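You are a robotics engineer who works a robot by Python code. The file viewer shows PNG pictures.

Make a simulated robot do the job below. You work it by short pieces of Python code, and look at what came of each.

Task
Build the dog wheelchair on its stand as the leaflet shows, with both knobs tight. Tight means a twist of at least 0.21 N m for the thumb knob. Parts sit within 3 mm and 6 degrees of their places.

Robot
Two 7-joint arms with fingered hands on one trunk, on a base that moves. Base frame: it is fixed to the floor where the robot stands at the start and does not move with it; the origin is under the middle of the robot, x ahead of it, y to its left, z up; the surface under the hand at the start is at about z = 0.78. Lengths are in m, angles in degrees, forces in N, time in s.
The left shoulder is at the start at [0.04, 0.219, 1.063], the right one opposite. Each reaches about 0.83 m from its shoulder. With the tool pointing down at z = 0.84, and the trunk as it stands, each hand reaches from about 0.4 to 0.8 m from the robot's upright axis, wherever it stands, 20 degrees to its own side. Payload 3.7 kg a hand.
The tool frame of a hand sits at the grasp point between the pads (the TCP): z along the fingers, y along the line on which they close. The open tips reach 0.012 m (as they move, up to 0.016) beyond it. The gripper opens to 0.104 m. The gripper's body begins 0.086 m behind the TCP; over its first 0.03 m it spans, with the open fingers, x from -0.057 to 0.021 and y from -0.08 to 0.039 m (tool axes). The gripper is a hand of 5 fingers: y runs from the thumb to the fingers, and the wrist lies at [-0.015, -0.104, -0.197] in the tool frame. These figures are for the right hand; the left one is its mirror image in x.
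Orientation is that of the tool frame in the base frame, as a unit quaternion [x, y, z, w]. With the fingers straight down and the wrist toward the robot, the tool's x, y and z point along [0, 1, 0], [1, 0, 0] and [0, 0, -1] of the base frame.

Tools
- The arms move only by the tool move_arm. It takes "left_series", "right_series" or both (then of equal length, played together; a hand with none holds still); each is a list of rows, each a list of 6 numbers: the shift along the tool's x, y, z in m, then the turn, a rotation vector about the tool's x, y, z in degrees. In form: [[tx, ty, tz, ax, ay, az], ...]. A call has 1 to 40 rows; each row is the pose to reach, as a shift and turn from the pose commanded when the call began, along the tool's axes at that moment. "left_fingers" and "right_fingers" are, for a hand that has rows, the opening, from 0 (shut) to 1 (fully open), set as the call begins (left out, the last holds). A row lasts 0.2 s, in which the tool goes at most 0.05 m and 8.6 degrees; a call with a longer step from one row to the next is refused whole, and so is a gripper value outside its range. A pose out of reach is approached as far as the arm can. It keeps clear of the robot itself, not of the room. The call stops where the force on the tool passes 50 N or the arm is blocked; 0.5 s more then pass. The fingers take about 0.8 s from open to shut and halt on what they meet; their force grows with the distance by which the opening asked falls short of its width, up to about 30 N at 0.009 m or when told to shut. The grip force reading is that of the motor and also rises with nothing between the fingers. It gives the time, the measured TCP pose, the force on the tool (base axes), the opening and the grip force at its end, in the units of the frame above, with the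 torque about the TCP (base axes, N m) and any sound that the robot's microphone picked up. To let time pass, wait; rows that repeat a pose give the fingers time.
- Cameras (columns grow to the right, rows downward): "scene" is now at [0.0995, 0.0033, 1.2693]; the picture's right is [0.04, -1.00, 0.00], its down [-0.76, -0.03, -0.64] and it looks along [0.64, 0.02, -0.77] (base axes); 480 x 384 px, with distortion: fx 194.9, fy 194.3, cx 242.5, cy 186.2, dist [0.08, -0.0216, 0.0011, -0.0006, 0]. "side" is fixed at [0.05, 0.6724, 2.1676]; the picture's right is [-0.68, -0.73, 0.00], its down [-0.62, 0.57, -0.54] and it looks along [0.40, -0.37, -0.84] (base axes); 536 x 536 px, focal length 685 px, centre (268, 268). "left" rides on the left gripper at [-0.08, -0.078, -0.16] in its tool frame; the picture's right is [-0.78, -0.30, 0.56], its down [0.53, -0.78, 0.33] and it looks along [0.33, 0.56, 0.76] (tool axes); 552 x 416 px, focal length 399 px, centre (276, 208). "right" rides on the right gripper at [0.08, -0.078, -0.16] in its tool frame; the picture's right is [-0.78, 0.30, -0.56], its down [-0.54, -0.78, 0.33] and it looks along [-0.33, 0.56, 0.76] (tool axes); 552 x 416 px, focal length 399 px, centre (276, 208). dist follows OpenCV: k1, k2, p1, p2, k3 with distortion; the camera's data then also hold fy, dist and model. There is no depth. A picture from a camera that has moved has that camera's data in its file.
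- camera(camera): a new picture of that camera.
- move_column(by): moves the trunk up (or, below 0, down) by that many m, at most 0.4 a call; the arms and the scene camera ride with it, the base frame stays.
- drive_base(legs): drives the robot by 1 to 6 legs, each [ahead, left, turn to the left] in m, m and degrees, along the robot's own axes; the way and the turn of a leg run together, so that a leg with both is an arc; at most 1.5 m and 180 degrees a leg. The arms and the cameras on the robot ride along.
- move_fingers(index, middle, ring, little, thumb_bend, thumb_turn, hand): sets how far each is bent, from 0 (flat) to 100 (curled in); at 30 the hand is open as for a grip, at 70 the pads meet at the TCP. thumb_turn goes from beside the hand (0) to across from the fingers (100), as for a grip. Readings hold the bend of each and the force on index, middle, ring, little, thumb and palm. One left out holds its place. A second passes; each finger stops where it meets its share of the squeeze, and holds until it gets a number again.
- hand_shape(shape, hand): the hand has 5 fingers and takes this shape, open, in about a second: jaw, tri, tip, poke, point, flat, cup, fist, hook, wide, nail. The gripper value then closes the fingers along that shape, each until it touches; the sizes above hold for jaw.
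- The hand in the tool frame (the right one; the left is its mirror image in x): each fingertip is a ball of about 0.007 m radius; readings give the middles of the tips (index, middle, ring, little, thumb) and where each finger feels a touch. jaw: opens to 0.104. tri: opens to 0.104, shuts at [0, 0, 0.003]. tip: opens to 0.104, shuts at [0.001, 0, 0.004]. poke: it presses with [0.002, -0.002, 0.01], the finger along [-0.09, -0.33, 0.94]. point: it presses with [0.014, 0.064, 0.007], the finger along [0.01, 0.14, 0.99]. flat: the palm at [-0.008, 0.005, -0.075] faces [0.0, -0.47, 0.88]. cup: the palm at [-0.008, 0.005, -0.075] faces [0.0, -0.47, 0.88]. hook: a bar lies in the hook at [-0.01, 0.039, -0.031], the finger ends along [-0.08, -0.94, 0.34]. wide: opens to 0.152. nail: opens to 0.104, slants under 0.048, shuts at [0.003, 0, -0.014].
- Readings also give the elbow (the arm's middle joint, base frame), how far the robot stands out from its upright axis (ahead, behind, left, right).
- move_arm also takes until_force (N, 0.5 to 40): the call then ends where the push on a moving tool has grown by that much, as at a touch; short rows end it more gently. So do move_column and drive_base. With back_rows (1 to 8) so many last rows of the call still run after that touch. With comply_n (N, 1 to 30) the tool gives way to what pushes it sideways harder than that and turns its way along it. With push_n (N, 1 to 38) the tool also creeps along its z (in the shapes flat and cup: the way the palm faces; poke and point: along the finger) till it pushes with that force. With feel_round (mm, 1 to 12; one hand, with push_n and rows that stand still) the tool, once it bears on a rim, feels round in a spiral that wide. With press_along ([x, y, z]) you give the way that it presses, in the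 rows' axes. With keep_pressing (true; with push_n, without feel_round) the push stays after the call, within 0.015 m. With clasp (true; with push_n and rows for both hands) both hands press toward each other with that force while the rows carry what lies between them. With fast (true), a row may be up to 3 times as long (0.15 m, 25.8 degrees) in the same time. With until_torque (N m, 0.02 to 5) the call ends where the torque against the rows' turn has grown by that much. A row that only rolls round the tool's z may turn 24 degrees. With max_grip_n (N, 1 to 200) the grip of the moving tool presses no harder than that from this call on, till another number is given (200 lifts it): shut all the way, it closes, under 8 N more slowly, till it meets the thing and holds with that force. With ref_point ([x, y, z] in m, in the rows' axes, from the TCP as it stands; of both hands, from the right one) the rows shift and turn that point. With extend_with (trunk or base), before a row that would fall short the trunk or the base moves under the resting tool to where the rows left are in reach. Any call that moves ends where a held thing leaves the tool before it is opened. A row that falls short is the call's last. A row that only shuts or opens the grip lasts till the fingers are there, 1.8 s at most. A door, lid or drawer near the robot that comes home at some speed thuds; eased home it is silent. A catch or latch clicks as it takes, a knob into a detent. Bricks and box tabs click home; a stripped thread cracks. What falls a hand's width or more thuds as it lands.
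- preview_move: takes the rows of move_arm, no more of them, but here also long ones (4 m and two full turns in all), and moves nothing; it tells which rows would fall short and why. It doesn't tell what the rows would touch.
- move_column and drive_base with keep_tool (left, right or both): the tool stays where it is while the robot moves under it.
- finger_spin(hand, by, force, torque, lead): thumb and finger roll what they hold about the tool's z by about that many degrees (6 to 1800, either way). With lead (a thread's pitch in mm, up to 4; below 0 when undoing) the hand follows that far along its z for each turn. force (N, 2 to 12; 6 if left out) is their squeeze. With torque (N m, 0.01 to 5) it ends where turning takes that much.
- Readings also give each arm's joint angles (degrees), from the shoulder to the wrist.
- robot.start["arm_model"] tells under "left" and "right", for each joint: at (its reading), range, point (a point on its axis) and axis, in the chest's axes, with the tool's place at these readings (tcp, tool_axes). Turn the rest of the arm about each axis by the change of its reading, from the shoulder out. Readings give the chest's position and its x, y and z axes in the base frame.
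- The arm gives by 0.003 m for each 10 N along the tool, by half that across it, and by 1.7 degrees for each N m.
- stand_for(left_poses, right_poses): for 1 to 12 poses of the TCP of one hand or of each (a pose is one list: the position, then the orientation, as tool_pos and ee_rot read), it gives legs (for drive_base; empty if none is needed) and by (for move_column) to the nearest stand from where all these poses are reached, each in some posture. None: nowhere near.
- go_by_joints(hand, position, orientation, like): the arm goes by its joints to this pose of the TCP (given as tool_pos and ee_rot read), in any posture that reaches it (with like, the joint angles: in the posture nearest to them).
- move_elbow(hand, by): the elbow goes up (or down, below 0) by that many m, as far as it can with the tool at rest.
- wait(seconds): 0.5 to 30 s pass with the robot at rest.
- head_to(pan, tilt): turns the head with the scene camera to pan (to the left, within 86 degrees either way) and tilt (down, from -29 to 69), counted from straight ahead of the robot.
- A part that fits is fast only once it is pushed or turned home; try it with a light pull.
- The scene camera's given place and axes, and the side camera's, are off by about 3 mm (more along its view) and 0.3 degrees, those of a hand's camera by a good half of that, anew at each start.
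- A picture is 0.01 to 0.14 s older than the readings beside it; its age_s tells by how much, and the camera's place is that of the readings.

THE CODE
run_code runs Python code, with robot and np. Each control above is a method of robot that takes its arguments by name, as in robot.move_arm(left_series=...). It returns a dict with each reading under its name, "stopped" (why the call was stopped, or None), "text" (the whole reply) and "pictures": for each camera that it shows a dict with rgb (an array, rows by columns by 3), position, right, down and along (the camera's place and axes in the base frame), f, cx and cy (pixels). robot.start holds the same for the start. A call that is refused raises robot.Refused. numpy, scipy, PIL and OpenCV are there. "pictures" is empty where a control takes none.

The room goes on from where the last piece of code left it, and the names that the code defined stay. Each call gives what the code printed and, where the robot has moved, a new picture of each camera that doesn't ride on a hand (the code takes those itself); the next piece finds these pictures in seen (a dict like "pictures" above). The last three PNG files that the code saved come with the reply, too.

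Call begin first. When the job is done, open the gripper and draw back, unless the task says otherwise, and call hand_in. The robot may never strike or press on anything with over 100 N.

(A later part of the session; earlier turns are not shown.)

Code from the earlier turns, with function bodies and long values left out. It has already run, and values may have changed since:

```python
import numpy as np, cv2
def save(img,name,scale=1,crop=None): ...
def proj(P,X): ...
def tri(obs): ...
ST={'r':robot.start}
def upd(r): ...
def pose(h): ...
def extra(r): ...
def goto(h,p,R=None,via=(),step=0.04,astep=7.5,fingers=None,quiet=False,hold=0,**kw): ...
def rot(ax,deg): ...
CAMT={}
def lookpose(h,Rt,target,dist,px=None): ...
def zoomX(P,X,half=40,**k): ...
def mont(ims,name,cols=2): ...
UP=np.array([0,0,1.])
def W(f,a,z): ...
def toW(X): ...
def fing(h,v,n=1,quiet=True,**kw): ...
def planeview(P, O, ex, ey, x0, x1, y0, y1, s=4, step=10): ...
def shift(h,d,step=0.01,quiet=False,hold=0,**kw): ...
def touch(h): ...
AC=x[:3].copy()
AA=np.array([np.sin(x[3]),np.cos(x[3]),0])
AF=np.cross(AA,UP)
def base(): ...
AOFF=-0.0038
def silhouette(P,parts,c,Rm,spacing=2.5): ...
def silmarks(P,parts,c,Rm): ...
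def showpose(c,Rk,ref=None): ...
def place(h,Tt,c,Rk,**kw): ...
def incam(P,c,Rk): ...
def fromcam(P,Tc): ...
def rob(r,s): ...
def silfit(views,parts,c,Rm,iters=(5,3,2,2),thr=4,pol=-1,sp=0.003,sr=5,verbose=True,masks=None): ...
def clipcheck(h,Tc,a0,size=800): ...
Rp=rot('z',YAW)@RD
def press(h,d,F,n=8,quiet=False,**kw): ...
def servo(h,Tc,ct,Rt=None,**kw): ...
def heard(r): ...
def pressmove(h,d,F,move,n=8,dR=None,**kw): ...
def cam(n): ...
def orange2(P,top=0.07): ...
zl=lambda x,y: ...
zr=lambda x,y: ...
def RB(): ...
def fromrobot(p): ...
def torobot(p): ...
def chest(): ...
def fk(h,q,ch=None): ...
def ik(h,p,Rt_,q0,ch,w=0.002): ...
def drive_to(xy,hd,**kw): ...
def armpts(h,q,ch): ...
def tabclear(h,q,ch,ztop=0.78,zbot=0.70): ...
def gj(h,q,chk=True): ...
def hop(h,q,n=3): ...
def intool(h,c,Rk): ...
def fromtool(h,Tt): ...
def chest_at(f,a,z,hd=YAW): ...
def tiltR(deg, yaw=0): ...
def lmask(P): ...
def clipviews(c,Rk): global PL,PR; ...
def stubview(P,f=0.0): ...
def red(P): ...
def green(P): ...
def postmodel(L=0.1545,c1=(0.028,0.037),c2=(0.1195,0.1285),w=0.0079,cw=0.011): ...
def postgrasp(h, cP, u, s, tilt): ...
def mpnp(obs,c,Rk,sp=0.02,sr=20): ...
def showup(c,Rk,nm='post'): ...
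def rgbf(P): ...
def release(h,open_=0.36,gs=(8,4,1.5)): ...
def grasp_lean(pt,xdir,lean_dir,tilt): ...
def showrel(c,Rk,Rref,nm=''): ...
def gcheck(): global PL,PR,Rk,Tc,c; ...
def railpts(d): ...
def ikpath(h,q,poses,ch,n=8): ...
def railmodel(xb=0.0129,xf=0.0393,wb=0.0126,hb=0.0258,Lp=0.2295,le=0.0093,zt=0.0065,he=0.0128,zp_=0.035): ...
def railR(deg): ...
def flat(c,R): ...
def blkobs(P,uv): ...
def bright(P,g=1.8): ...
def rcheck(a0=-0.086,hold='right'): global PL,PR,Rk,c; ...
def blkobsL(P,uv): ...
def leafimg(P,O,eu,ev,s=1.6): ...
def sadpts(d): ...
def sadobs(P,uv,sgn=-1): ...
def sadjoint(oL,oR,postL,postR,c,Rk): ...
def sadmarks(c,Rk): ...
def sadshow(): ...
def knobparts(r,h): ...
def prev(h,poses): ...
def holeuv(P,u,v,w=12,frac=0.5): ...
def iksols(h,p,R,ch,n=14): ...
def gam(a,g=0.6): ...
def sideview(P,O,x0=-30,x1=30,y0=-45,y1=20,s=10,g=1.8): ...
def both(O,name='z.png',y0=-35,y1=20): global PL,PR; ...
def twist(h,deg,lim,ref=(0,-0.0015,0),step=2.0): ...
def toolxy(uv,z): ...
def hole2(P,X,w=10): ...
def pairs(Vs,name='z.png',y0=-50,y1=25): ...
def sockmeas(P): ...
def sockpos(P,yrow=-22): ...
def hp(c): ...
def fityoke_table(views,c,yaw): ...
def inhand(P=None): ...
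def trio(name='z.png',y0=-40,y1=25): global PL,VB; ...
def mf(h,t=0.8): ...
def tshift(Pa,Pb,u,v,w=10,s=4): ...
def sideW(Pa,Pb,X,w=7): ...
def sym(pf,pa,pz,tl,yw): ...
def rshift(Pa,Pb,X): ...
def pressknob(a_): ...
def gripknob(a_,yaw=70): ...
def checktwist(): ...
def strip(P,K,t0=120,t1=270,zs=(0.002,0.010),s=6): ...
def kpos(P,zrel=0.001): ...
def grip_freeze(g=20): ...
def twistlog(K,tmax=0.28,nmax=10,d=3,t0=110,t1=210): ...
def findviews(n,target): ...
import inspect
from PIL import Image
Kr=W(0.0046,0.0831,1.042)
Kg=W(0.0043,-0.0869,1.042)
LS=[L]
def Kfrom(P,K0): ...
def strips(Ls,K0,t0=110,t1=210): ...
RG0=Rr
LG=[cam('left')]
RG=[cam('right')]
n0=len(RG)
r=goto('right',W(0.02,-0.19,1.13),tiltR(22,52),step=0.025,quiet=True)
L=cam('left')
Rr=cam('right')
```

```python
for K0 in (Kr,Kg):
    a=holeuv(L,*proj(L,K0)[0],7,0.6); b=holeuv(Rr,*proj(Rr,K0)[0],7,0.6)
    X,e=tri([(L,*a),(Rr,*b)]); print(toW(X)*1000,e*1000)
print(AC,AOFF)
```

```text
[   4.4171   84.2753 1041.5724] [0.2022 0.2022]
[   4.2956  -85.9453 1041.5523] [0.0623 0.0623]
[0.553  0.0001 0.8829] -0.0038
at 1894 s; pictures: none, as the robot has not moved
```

```python
c,M=CAMT['right']
for tl,yw,dist in [(22,10,0.30),(30,10,0.30),(35,0,0.30),(30,-5,0.28),(20,0,0.30)]:
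    Rt=tiltR(tl,yw); pt=lookpose('right',Rt,W(0,0,0.865),dist,px=(140,190))
    print(tl,yw,'tcp',toW(pt),'cam',toW(pt+Rt@c),prev('right',[(pt,Rt)]).split('\n')[0])
```

```text
22 10 tcp [-0.0832 -0.0816  0.9404] cam [-0.2273 -0.0265  1.059 ] every row is in reach
30 10 tcp [-0.0926 -0.0832  0.9263] cam [-0.2517 -0.0308  1.0253] every row is in reach
35 0 tcp [-0.1106 -0.0659  0.9169] cam [-0.2662  0.0133  1.0026] every row is in reach
30 -5 tcp [-0.0943 -0.0588  0.9156] cam [-0.2344  0.033   1.0146] every row is in reach
20 0 tcp [-0.0934 -0.0659  0.9437] cam [-0.2215  0.0133  1.0668] every row is in reach
at 1894 s; pictures: scene, side
```

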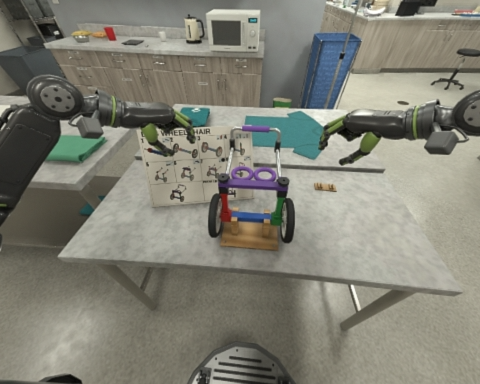

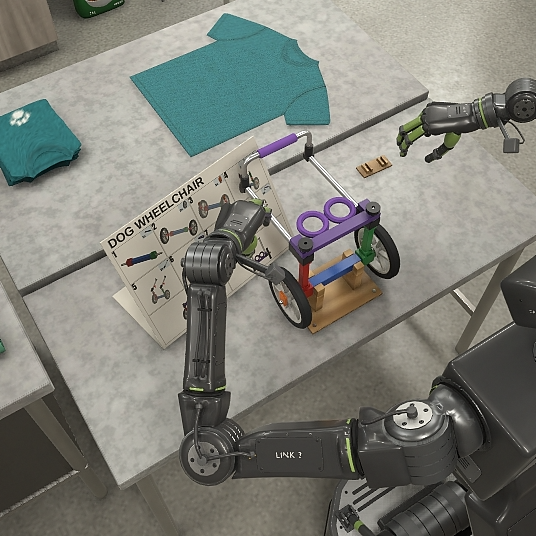

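```python
Rt=tiltR(20,3); pt=lookpose('right',Rt,W(0,0,0.865),0.36,px=(140,190)); print(toW(pt),toW(pt+Rt@c))
via=[(W(-0.12,-0.18,1.12),tiltR(21,30))]
print(prev('right',via+[(pt,Rt)]))
```

```text
[-0.1342 -0.0703  0.9841] [-0.2663  0.0021  1.1072]
right hand would fall short: row 1, 2 (row 1: joint 4 at its end (1 is at the shoulder); short by 0.009 m and 1.0 degrees; the last pose is in reach with the trunk moved by -0.15 m; with extend_with the robot looks for a place from which the rows are in reach)
right fingertips at the last pose, as now bent (base frame): [[0.438, -0.037, 0.99], [0.437, -0.055, 0.99], [0.381, -0.064, 1.033], [0.376, -0.075, 1.039], [0.382, -0.039, 0.971]]
at 1894 s; pictures: scene, side
```

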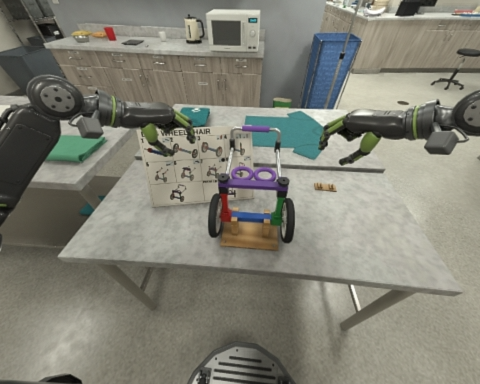

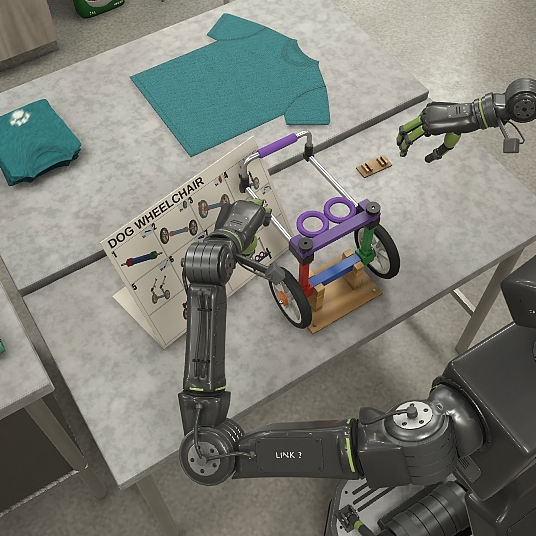

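```python
Rk=rot('z',45)@Rp
r=goto('right',W(0.003,-0.086,1.095),Rk,step=0.02,quiet=True); print(heard(r))
r=fing('right',0,n=4,max_grip_n=10); print(r['right_finger_gap'],r['right_finger forces']); touch('right')
pressknob(-0.0855)
r=goto('right',W(0.003,0.0835,1.092),Rk,step=0.025,quiet=True); print(heard(r))
pressknob(0.0835)
r=goto('right',W(0.0,-0.086,1.12),Rk,via=[(W(0.003,0.07,1.11),Rk)],step=0.025,quiet=True); print(heard(r))
r=goto('right',W(0.02,-0.19,1.13),tiltR(22,52),step=0.025,fingers=0.42,quiet=True); print(heard(r))
L=cam('left'); Rr=cam('right')
for K0 in (Kr,Kg):
    a=holeuv(L,*proj(L,K0)[0],7,0.6); b=holeuv(Rr,*proj(Rr,K0)[0],7,0.6)
    X,e=tri([(L,*a),(Rr,*b)]); print(toW(X)*1000,e*1000)
Image.fromarray(np.vstack([strips([LS[-1],L],Kr),strips([RG0,Rr],Kg,150,250)])).save('b.png')
Image.fromarray(np.hstack([L['rgb'],Rr['rgb']])).resize((1656,624)).save('a.png')
```

```text
[]
0.0 [0.0, 0.0, 0.0, 0.1, 0.0, 0.1]
[] [[7.6, 2.4, 3.8], [-9.4, 1.8, 3.1], [-24.4, -6.9, -61.8], [-34.5, -7.4, -67.0], [0.1, -3.4, 2.4]]
touch z 1.0524 []
[-0.9, -1.3, 6.7] []
[]
[]
touch z 1.0535 []
[-0.3, 0.3, 8.2] []
[]
[]
[]
[   4.149    84.5782 1042.215 ] [0.027 0.027]
[   4.0601  -85.8371 1042.1058] [0.1878 0.1878]
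[   5.1   81.5 1042. ] [   4.3   84.4 1042. ] 
[   5.3  -86.8 1042. ] [   4.3  -85.6 1042. ]
at 1919 s; pictures: scene, side, b.png, a.png
```

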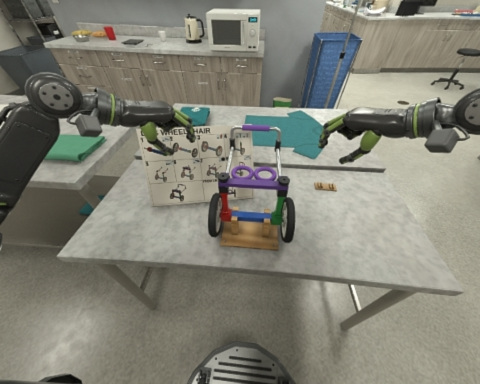

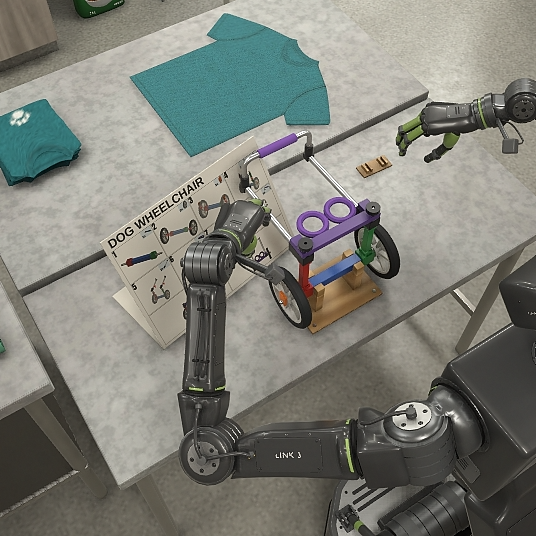

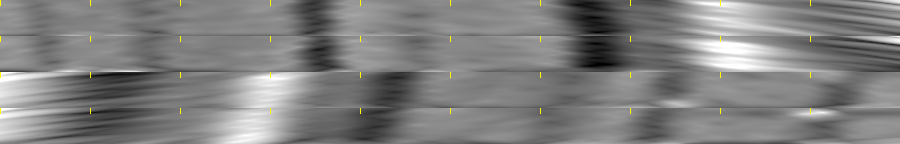

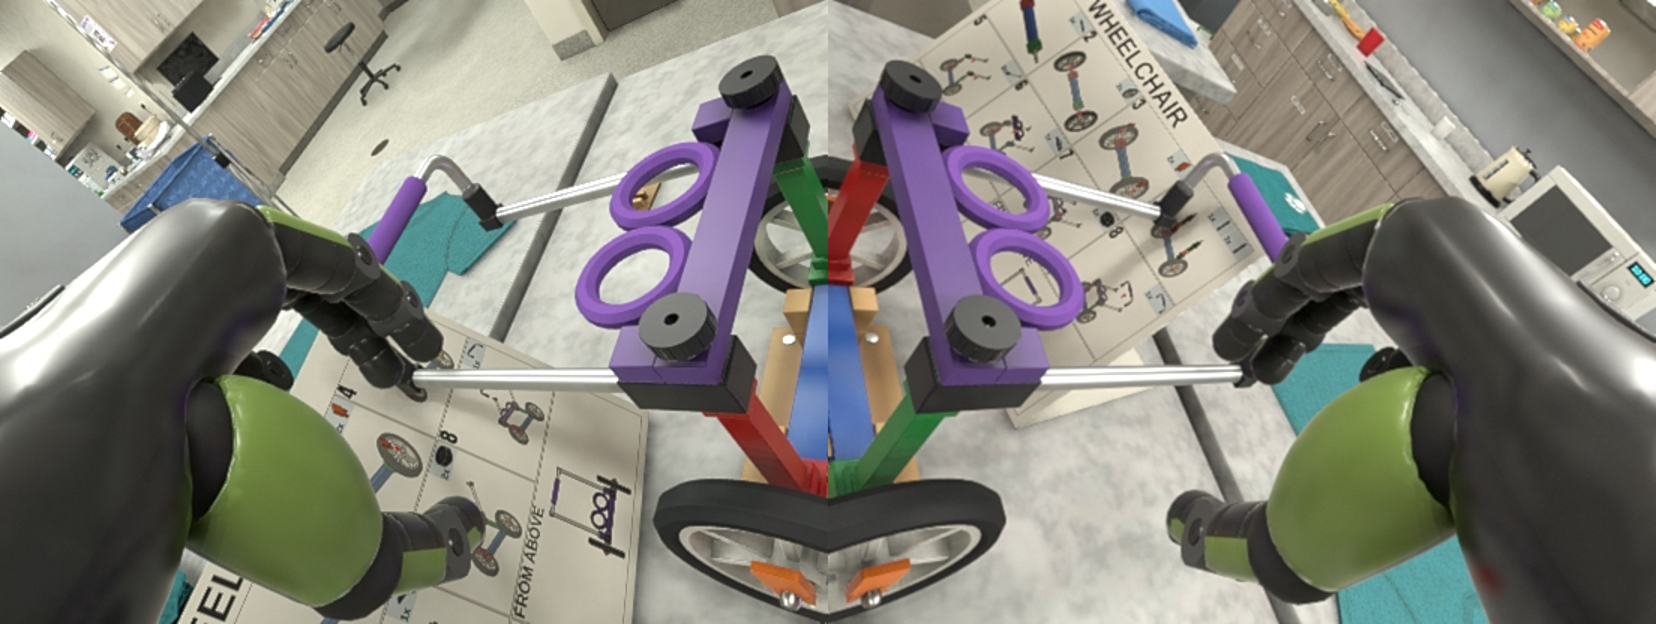

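```python
for tl,yw,dist in [(30,60,0.30),(35,65,0.32),(30,70,0.32)]:
    RtR=tiltR(tl,yw); pR_=lookpose('right',RtR,W(0,-0.137,0.88),dist,px=(120,215))
    RtL=tiltR(tl,-yw); pL_=lookpose('left',RtL,W(0,0.137,0.88),dist,px=(432,215))
    print(tl,yw,toW(pR_),toW(pL_),toW(pR_+RtR@CAMT['right'][0]))
    print(prev('right',[(pR_,RtR)])); print(prev('left',[(pL_,RtL)]))
```

```text
30 60 [ 0.0119 -0.2515  0.9595] [0.0123 0.2519 0.9592] [-0.1305 -0.3397  1.0585]
every row is in reach
right fingertips at the last pose, as now bent (base frame): [[0.532, -0.223, 0.97], [0.546, -0.234, 0.97], [0.518, -0.29, 1.004], [0.524, -0.3, 1.009], [0.506, -0.267, 0.942]]
every row is in reach
left fingertips at the last pose, as now bent (base frame): [[0.61, 0.217, 0.972], [0.626, 0.223, 0.972], [0.622, 0.286, 1.006], [0.631, 0.295, 1.01], [0.602, 0.269, 0.943]]
35 65 [ 0.0111 -0.2711  0.9616] [0.0116 0.2714 0.9612] [-0.1264 -0.3787  1.0473]
every row is in reach
right fingertips at the last pose, as now bent (base frame): [[0.525, -0.242, 0.974], [0.54, -0.251, 0.975], [0.516, -0.313, 1.003], [0.522, -0.323, 1.008], [0.504, -0.286, 0.942]]
every row is in reach
left fingertips at the last pose, as now bent (base frame): [[0.61, 0.238, 0.976], [0.627, 0.242, 0.976], [0.627, 0.308, 1.005], [0.636, 0.316, 1.008], [0.607, 0.287, 0.943]]
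30 70 [ 0.0254 -0.2626  0.9714] [0.0259 0.2628 0.9711] [-0.0995 -0.3741  1.0704]
every row is in reach
right fingertips at the last pose, as now bent (base frame): [[0.539, -0.235, 0.982], [0.554, -0.243, 0.982], [0.537, -0.304, 1.016], [0.544, -0.312, 1.021], [0.52, -0.283, 0.954]]
every row is in reach
left fingertips at the last pose, as now bent (base frame): [[0.621, 0.226, 0.984], [0.638, 0.229, 0.984], [0.644, 0.292, 1.018], [0.654, 0.299, 1.022], [0.621, 0.278, 0.955]]
at 1919 s; pictures: scene, side
```

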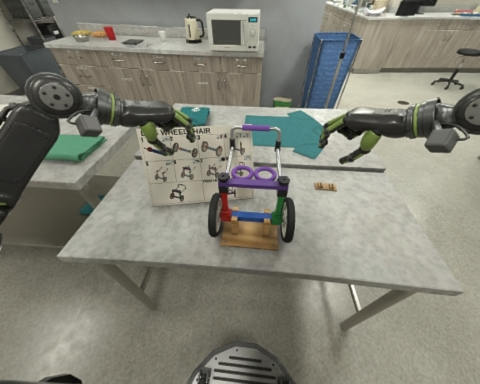

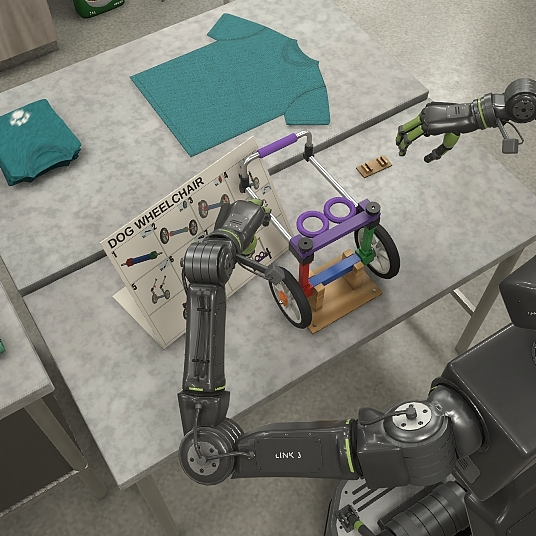

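```python
r=goto('right',pR_,RtR,via=[(W(0.02,-0.26,1.10),tiltR(25,60))],step=0.03,quiet=True); print(heard(r),r['stopped'])
r=goto('left',pL_,RtL,via=[(W(0.02,0.26,1.10),tiltR(25,-60))],step=0.03,quiet=True); print(heard(r),r['stopped'])
L=cam('left'); Rr=cam('right')
Image.fromarray(np.hstack([L['rgb'],Rr['rgb']])).resize((1656,624)).save('a.png')
mont([zoomX(bright(L,1.3),W(0,0.137,0.87),45),zoomX(bright(Rr,1.3),W(0,-0.137,0.87),45)],'b.png')
```

```text
[] None
[] None
at 1924 s; pictures: scene, side, a.png, b.png
```

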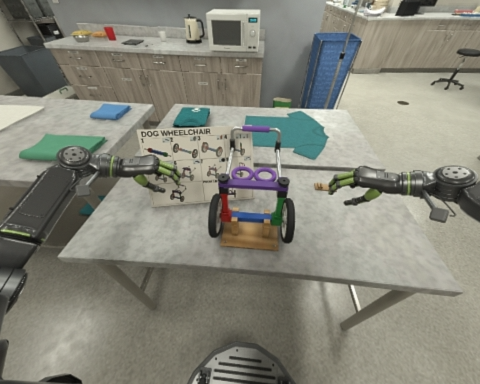

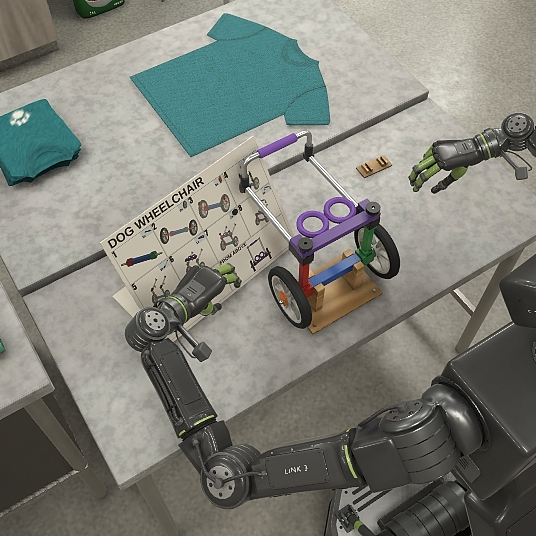

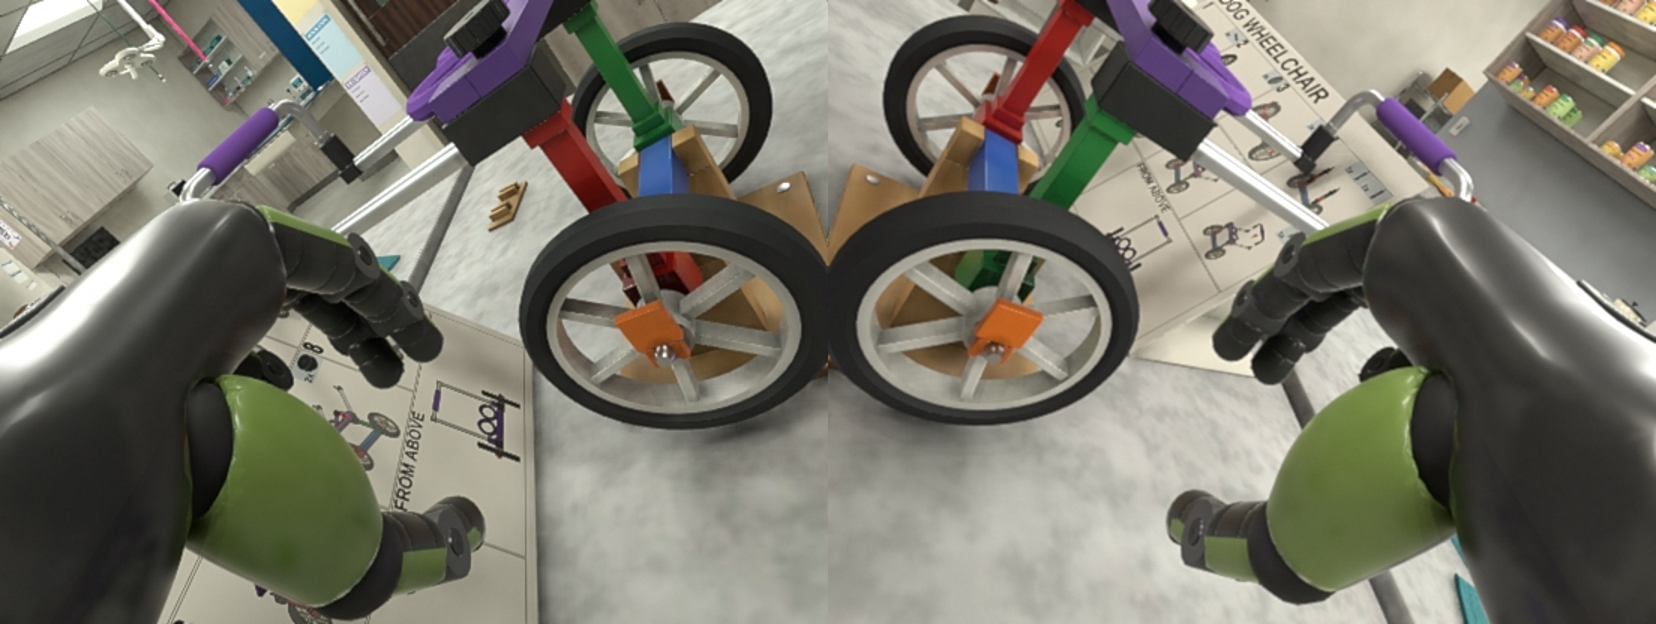

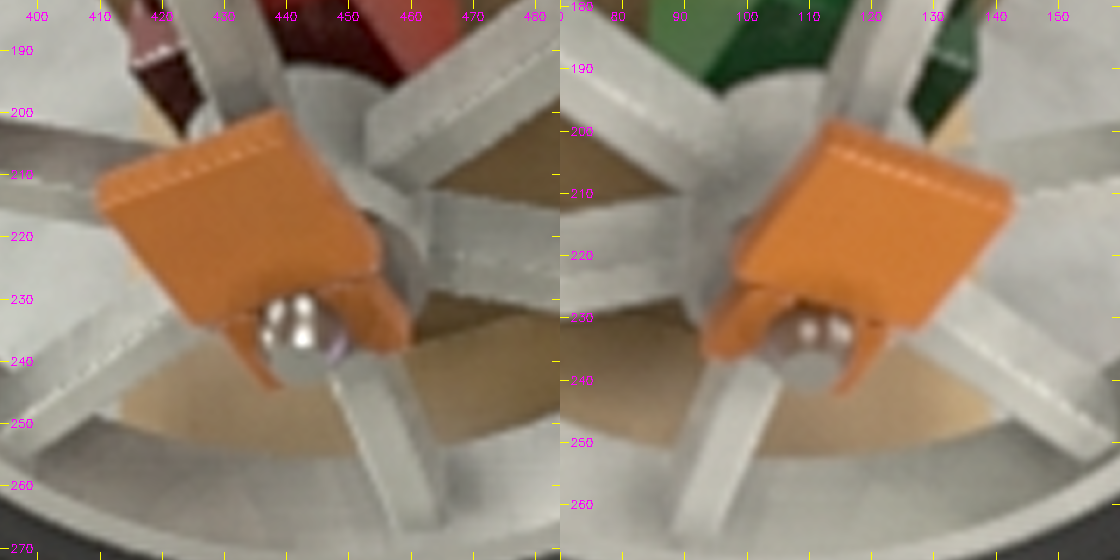

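```python
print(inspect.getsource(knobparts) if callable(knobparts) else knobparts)
RtR=tiltR(45,75); pR_=lookpose('right',RtR,W(0.02,-0.085,1.02),0.27,px=(150,130))
RtL=tiltR(45,-75); pL_=lookpose('left',RtL,W(0.02,0.085,1.02),0.27,px=(402,130))
print(toW(pR_),toW(pL_),toW(pR_+RtR@CAMT['right'][0]))
print(prev('right',[(pR_,RtR)])); print(prev('left',[(pL_,RtL)]))
```

```text
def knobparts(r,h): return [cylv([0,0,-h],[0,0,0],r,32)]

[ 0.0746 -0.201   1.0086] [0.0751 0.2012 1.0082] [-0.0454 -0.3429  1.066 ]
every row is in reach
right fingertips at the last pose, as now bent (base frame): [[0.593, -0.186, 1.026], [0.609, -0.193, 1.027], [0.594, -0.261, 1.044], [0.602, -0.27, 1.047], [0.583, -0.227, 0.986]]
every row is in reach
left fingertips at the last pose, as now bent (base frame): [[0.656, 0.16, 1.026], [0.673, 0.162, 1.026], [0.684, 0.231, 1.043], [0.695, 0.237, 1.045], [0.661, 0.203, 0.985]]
at 1924 s; pictures: scene, side
```

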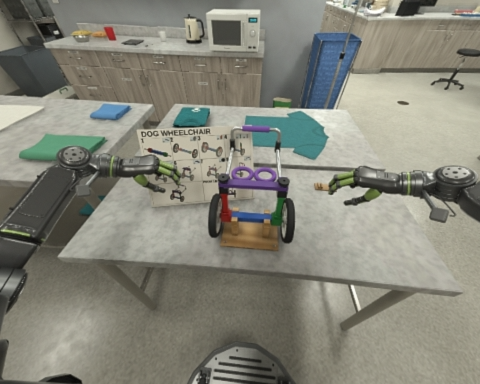

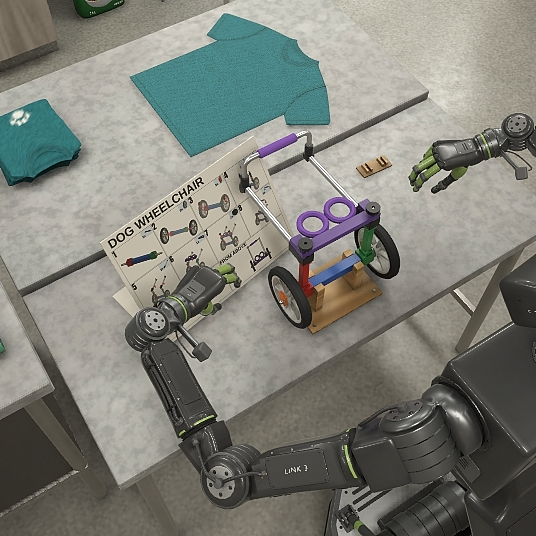

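```python
r=goto('right',pR_-AA*0.015,RtR,step=0.02,quiet=True); print(heard(r),r['stopped'])
r=goto('left',pL_+AA*0.015,RtL,step=0.02,quiet=True); print(heard(r),r['stopped'])
L=cam('left'); Rr=cam('right')
Image.fromarray(np.hstack([L['rgb'],Rr['rgb']])).resize((1656,624)).save('a.png')
mont([zoomX(bright(L,1.6),W(0.005,0.085,1.015),70),zoomX(bright(Rr,1.6),W(0.005,-0.085,1.015),70),zoomX(bright(L,1.6),W(0.225,0.085,1.01),45),zoomX(bright(Rr,1.6),W(0.225,-0.085,1.01),45)],'b.png')
```

```text
[] None
[] None
at 1926 s; pictures: scene, side, a.png, b.png
```

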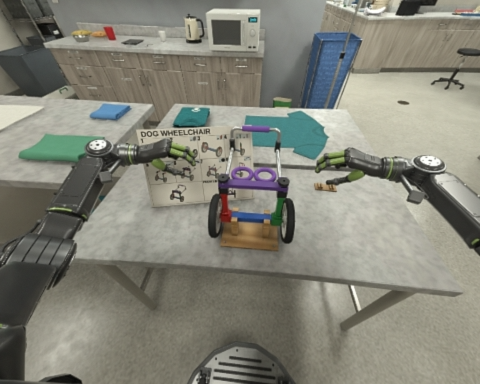

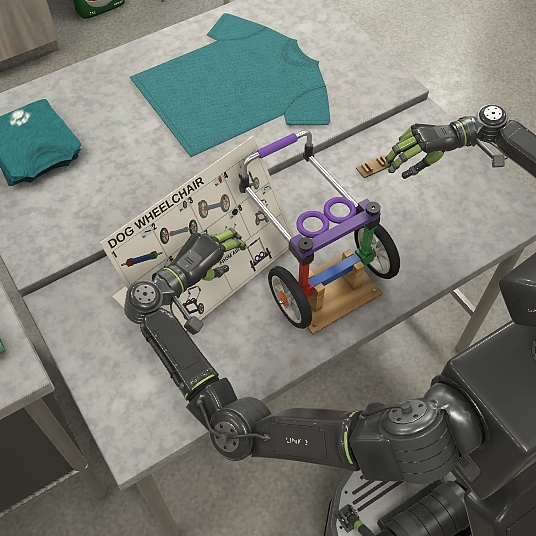

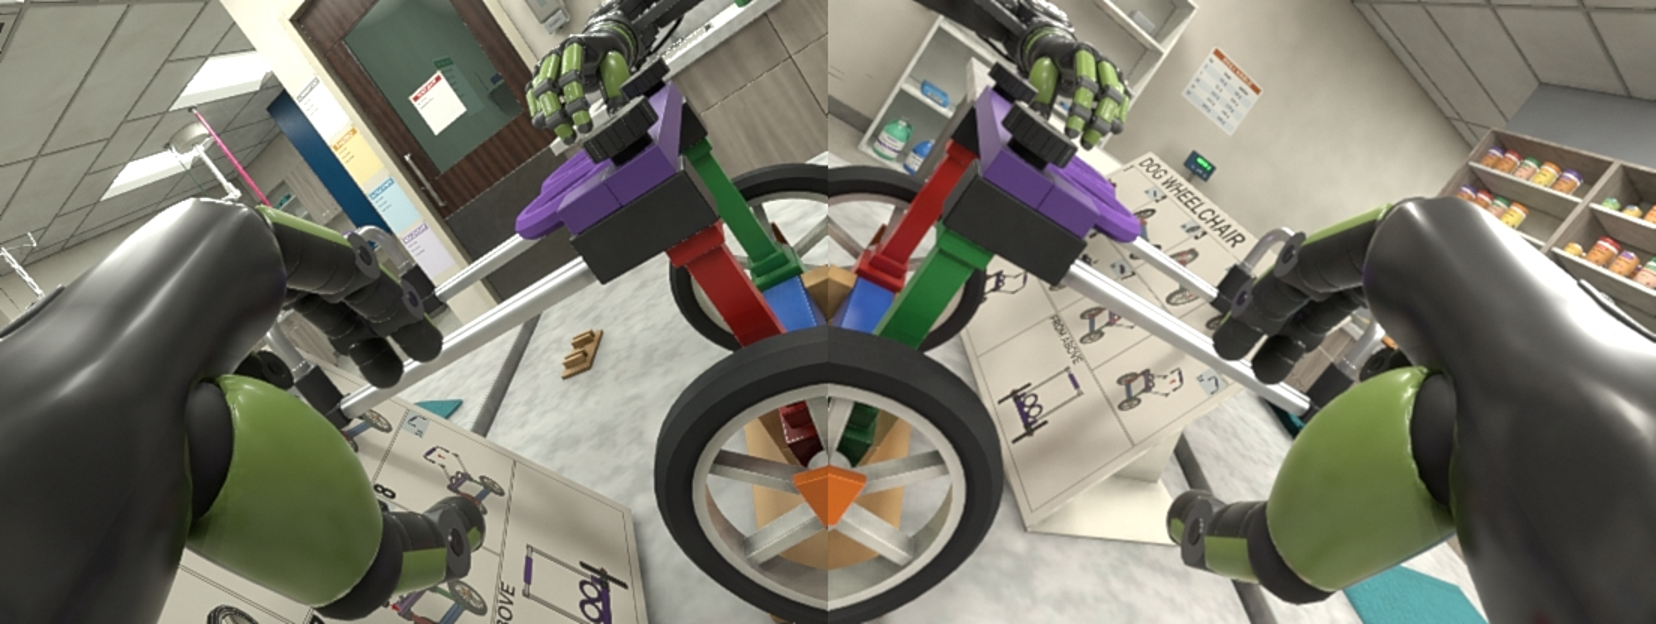

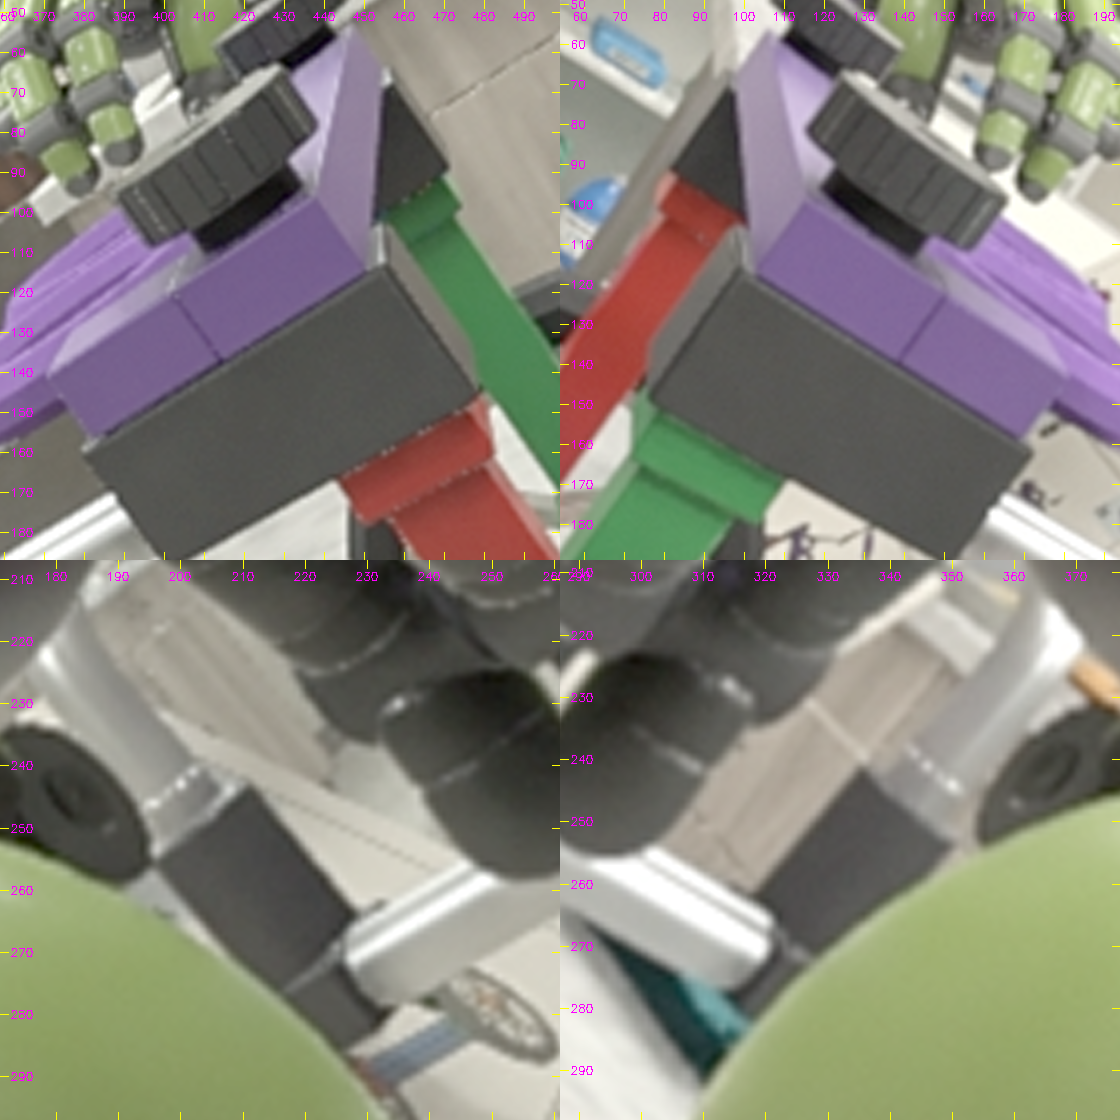

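```python
r=goto('right',W(0.0,-0.26,1.10),tiltR(25,55),step=0.02,quiet=True); print(heard(r),r['stopped'])
r=goto('left',W(0.0,0.26,1.10),tiltR(25,-55),step=0.02,quiet=True); print(heard(r),r['stopped'])
r=upd(robot.drive_base(legs=[[-0.15,0,0]])); extra(r); print(r['stopped'],toW(pose('right')[0]),toW(pose('left')[0]))
Rt=tiltR(20,3); pt=lookpose('right',Rt,W(0,0,0.865),0.35,px=(140,190)); print(toW(pt),toW(pt+Rt@c))
print(prev('right',[(pt,Rt)]))
```

```text
[] None
[] None
None [-0.1519 -0.2581  1.0996] [-0.1536  0.2622  1.1004]
[-0.1268 -0.0704  0.9774] [-0.2589  0.002   1.1005]
every row is in reach
right fingertips at the last pose, as now bent (base frame): [[0.444, -0.041, 0.983], [0.443, -0.058, 0.983], [0.387, -0.067, 1.027], [0.383, -0.078, 1.032], [0.389, -0.042, 0.964]]
at 1932 s; pictures: scene, side
```

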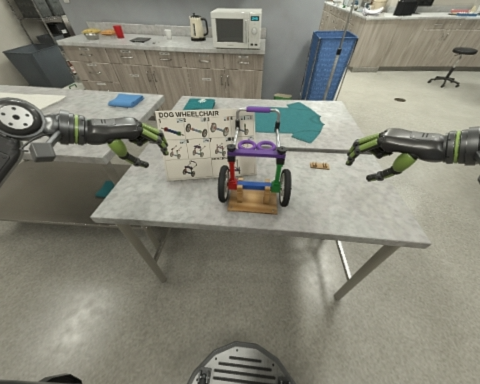

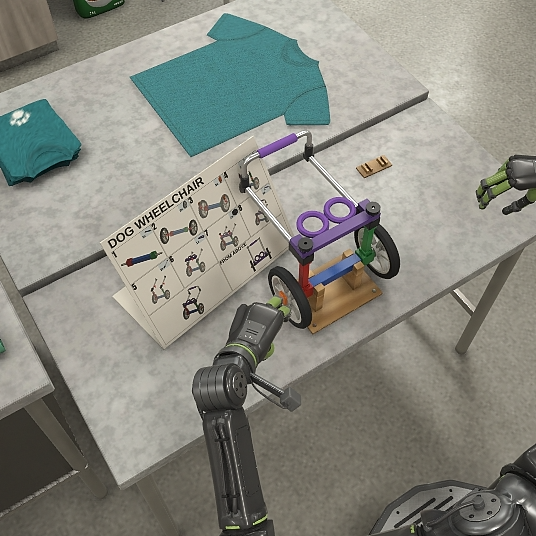

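```python
r=goto('right',pt,Rt,via=[(W(-0.16,-0.09,1.03),Rt)],step=0.025,hold=1,quiet=True); print(heard(r),r['stopped'])
PB_=cam('right'); print(toW(PB_['position']))
save(PB_,'a.png',2)
Image.fromarray(np.vstack([planeview(PB_,W(0,0,0.876),-AA,-AF,-120,120,-40,50,s=6)])).save('b.png')
```

```text
[] None
[-0.2582  0.0033  1.1   ]
at 1935 s; pictures: scene, side, a.png, b.png
```

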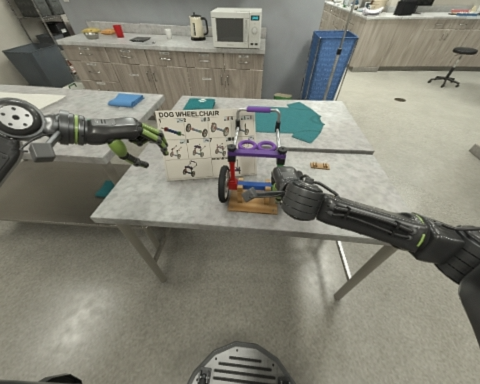

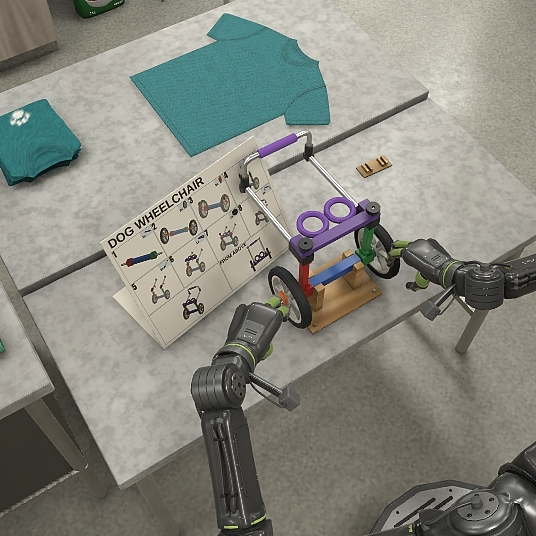

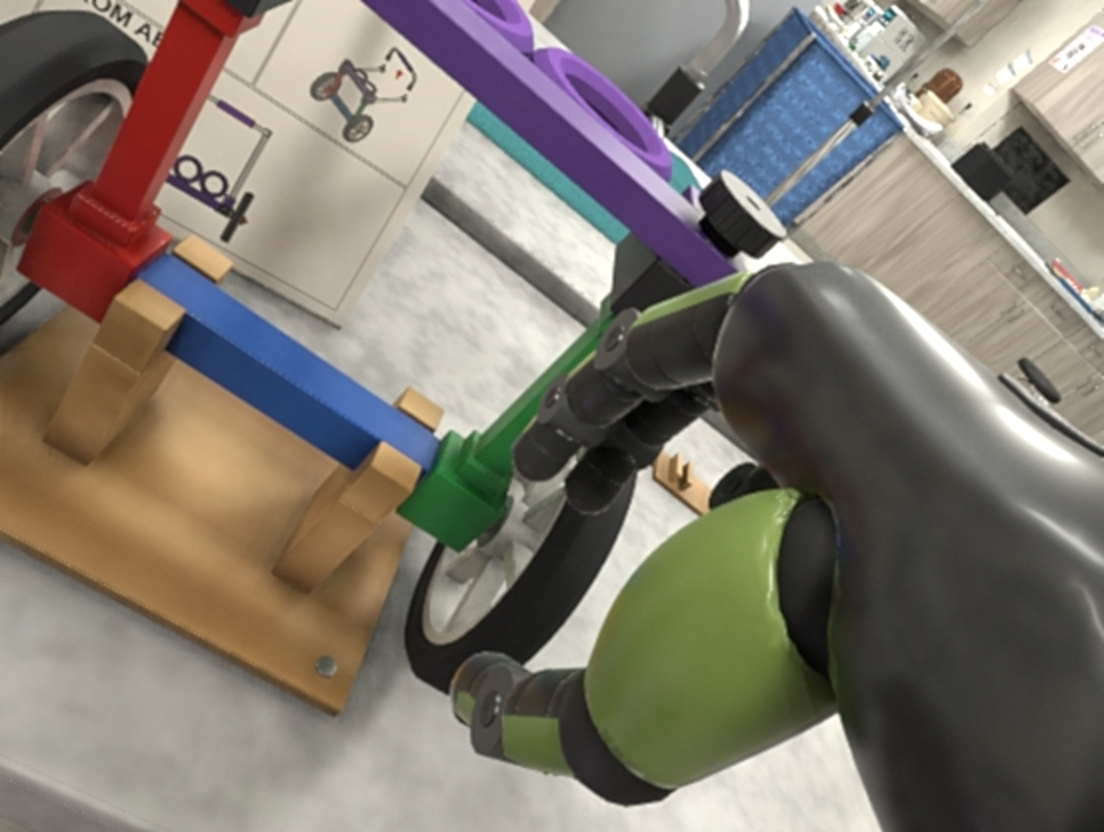

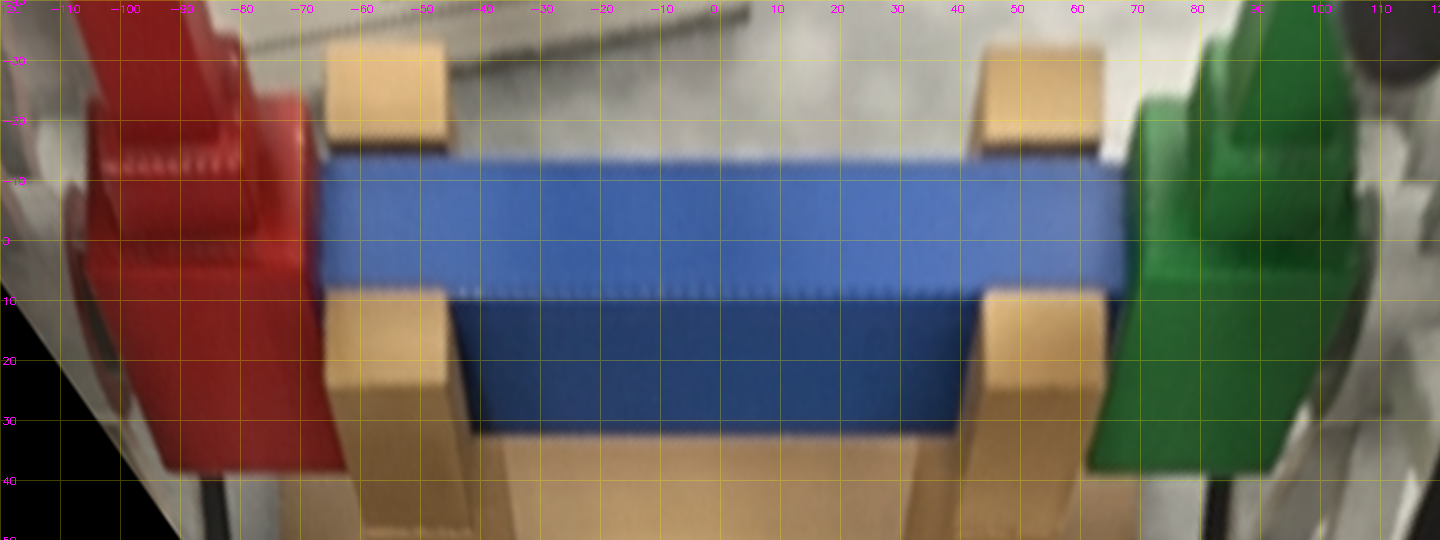

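```python
r=goto('right',W(-0.17,-0.26,1.10),tiltR(25,55),via=[(W(-0.17,-0.09,1.04),Rt)],step=0.025,quiet=True); print(heard(r),r['stopped'])
r=fing('right',1.0,n=4,max_grip_n=200); r=fing('left',1.0,n=4,max_grip_n=200)
r=upd(robot.wait(seconds=5)); print(heard(r),r['left_finger_gap'],r['right_finger_gap'],r['left_force'],r['right_force'],toW(pose('left')[0]),toW(pose('right')[0]))
S=cam('scene'); Sd_=cam('side')
save(S,'a.png',5,crop=(150,90,350,230)); save(Sd_,'b.png',3,crop=(90,100,430,360))
```

```text
[] None
[] 0.0997 0.1036 [0.6, 0.5, -0.4] [0.1, 0.0, 0.3] [-0.1533  0.2618  1.0995] [-0.172  -0.2617  1.1026]
at 1947 s; pictures: scene, side, a.png, b.png
```

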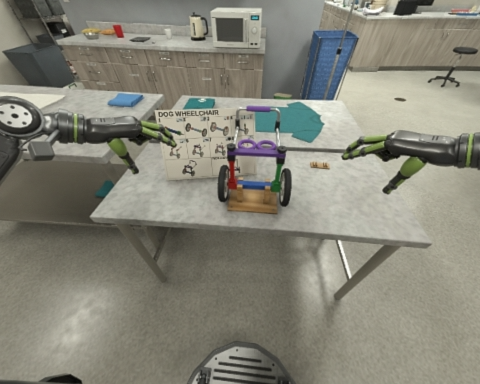

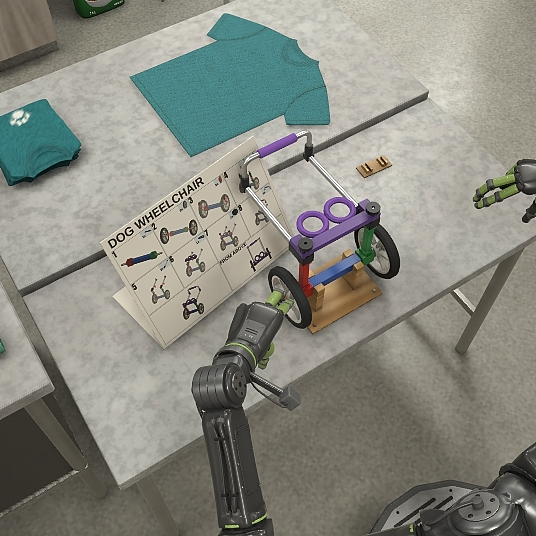

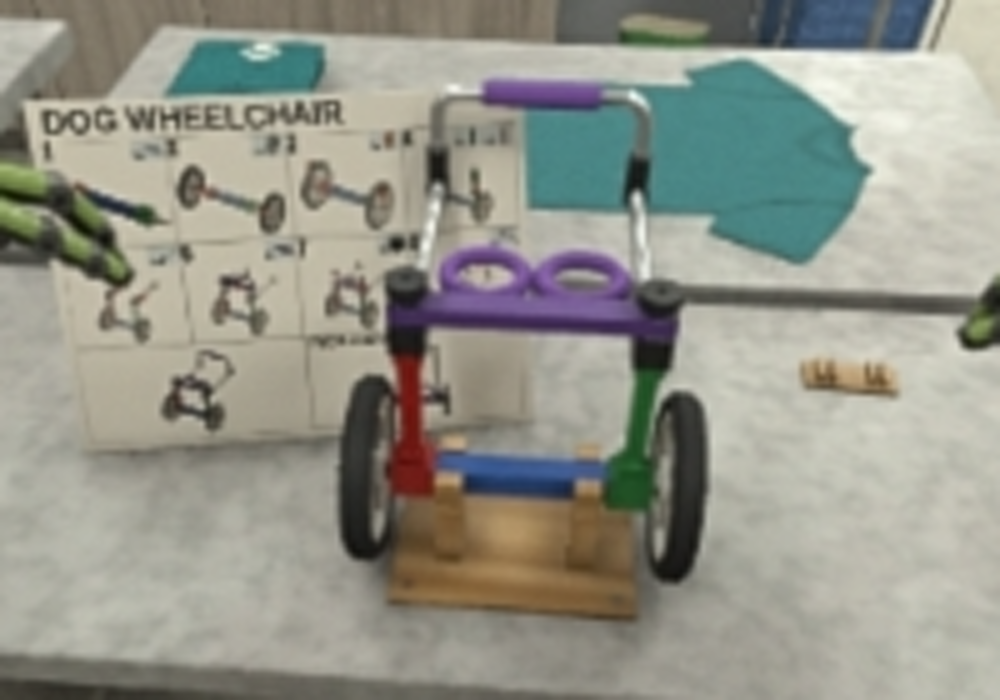

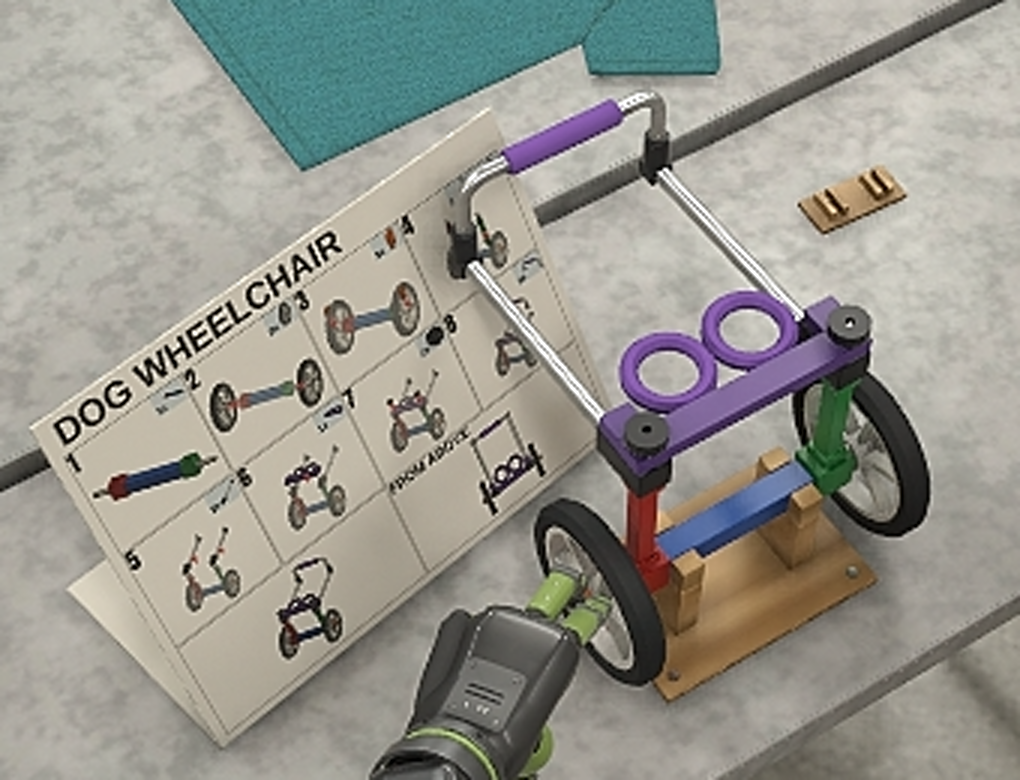

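Request:
hand_in()

```text
Handed in.
```

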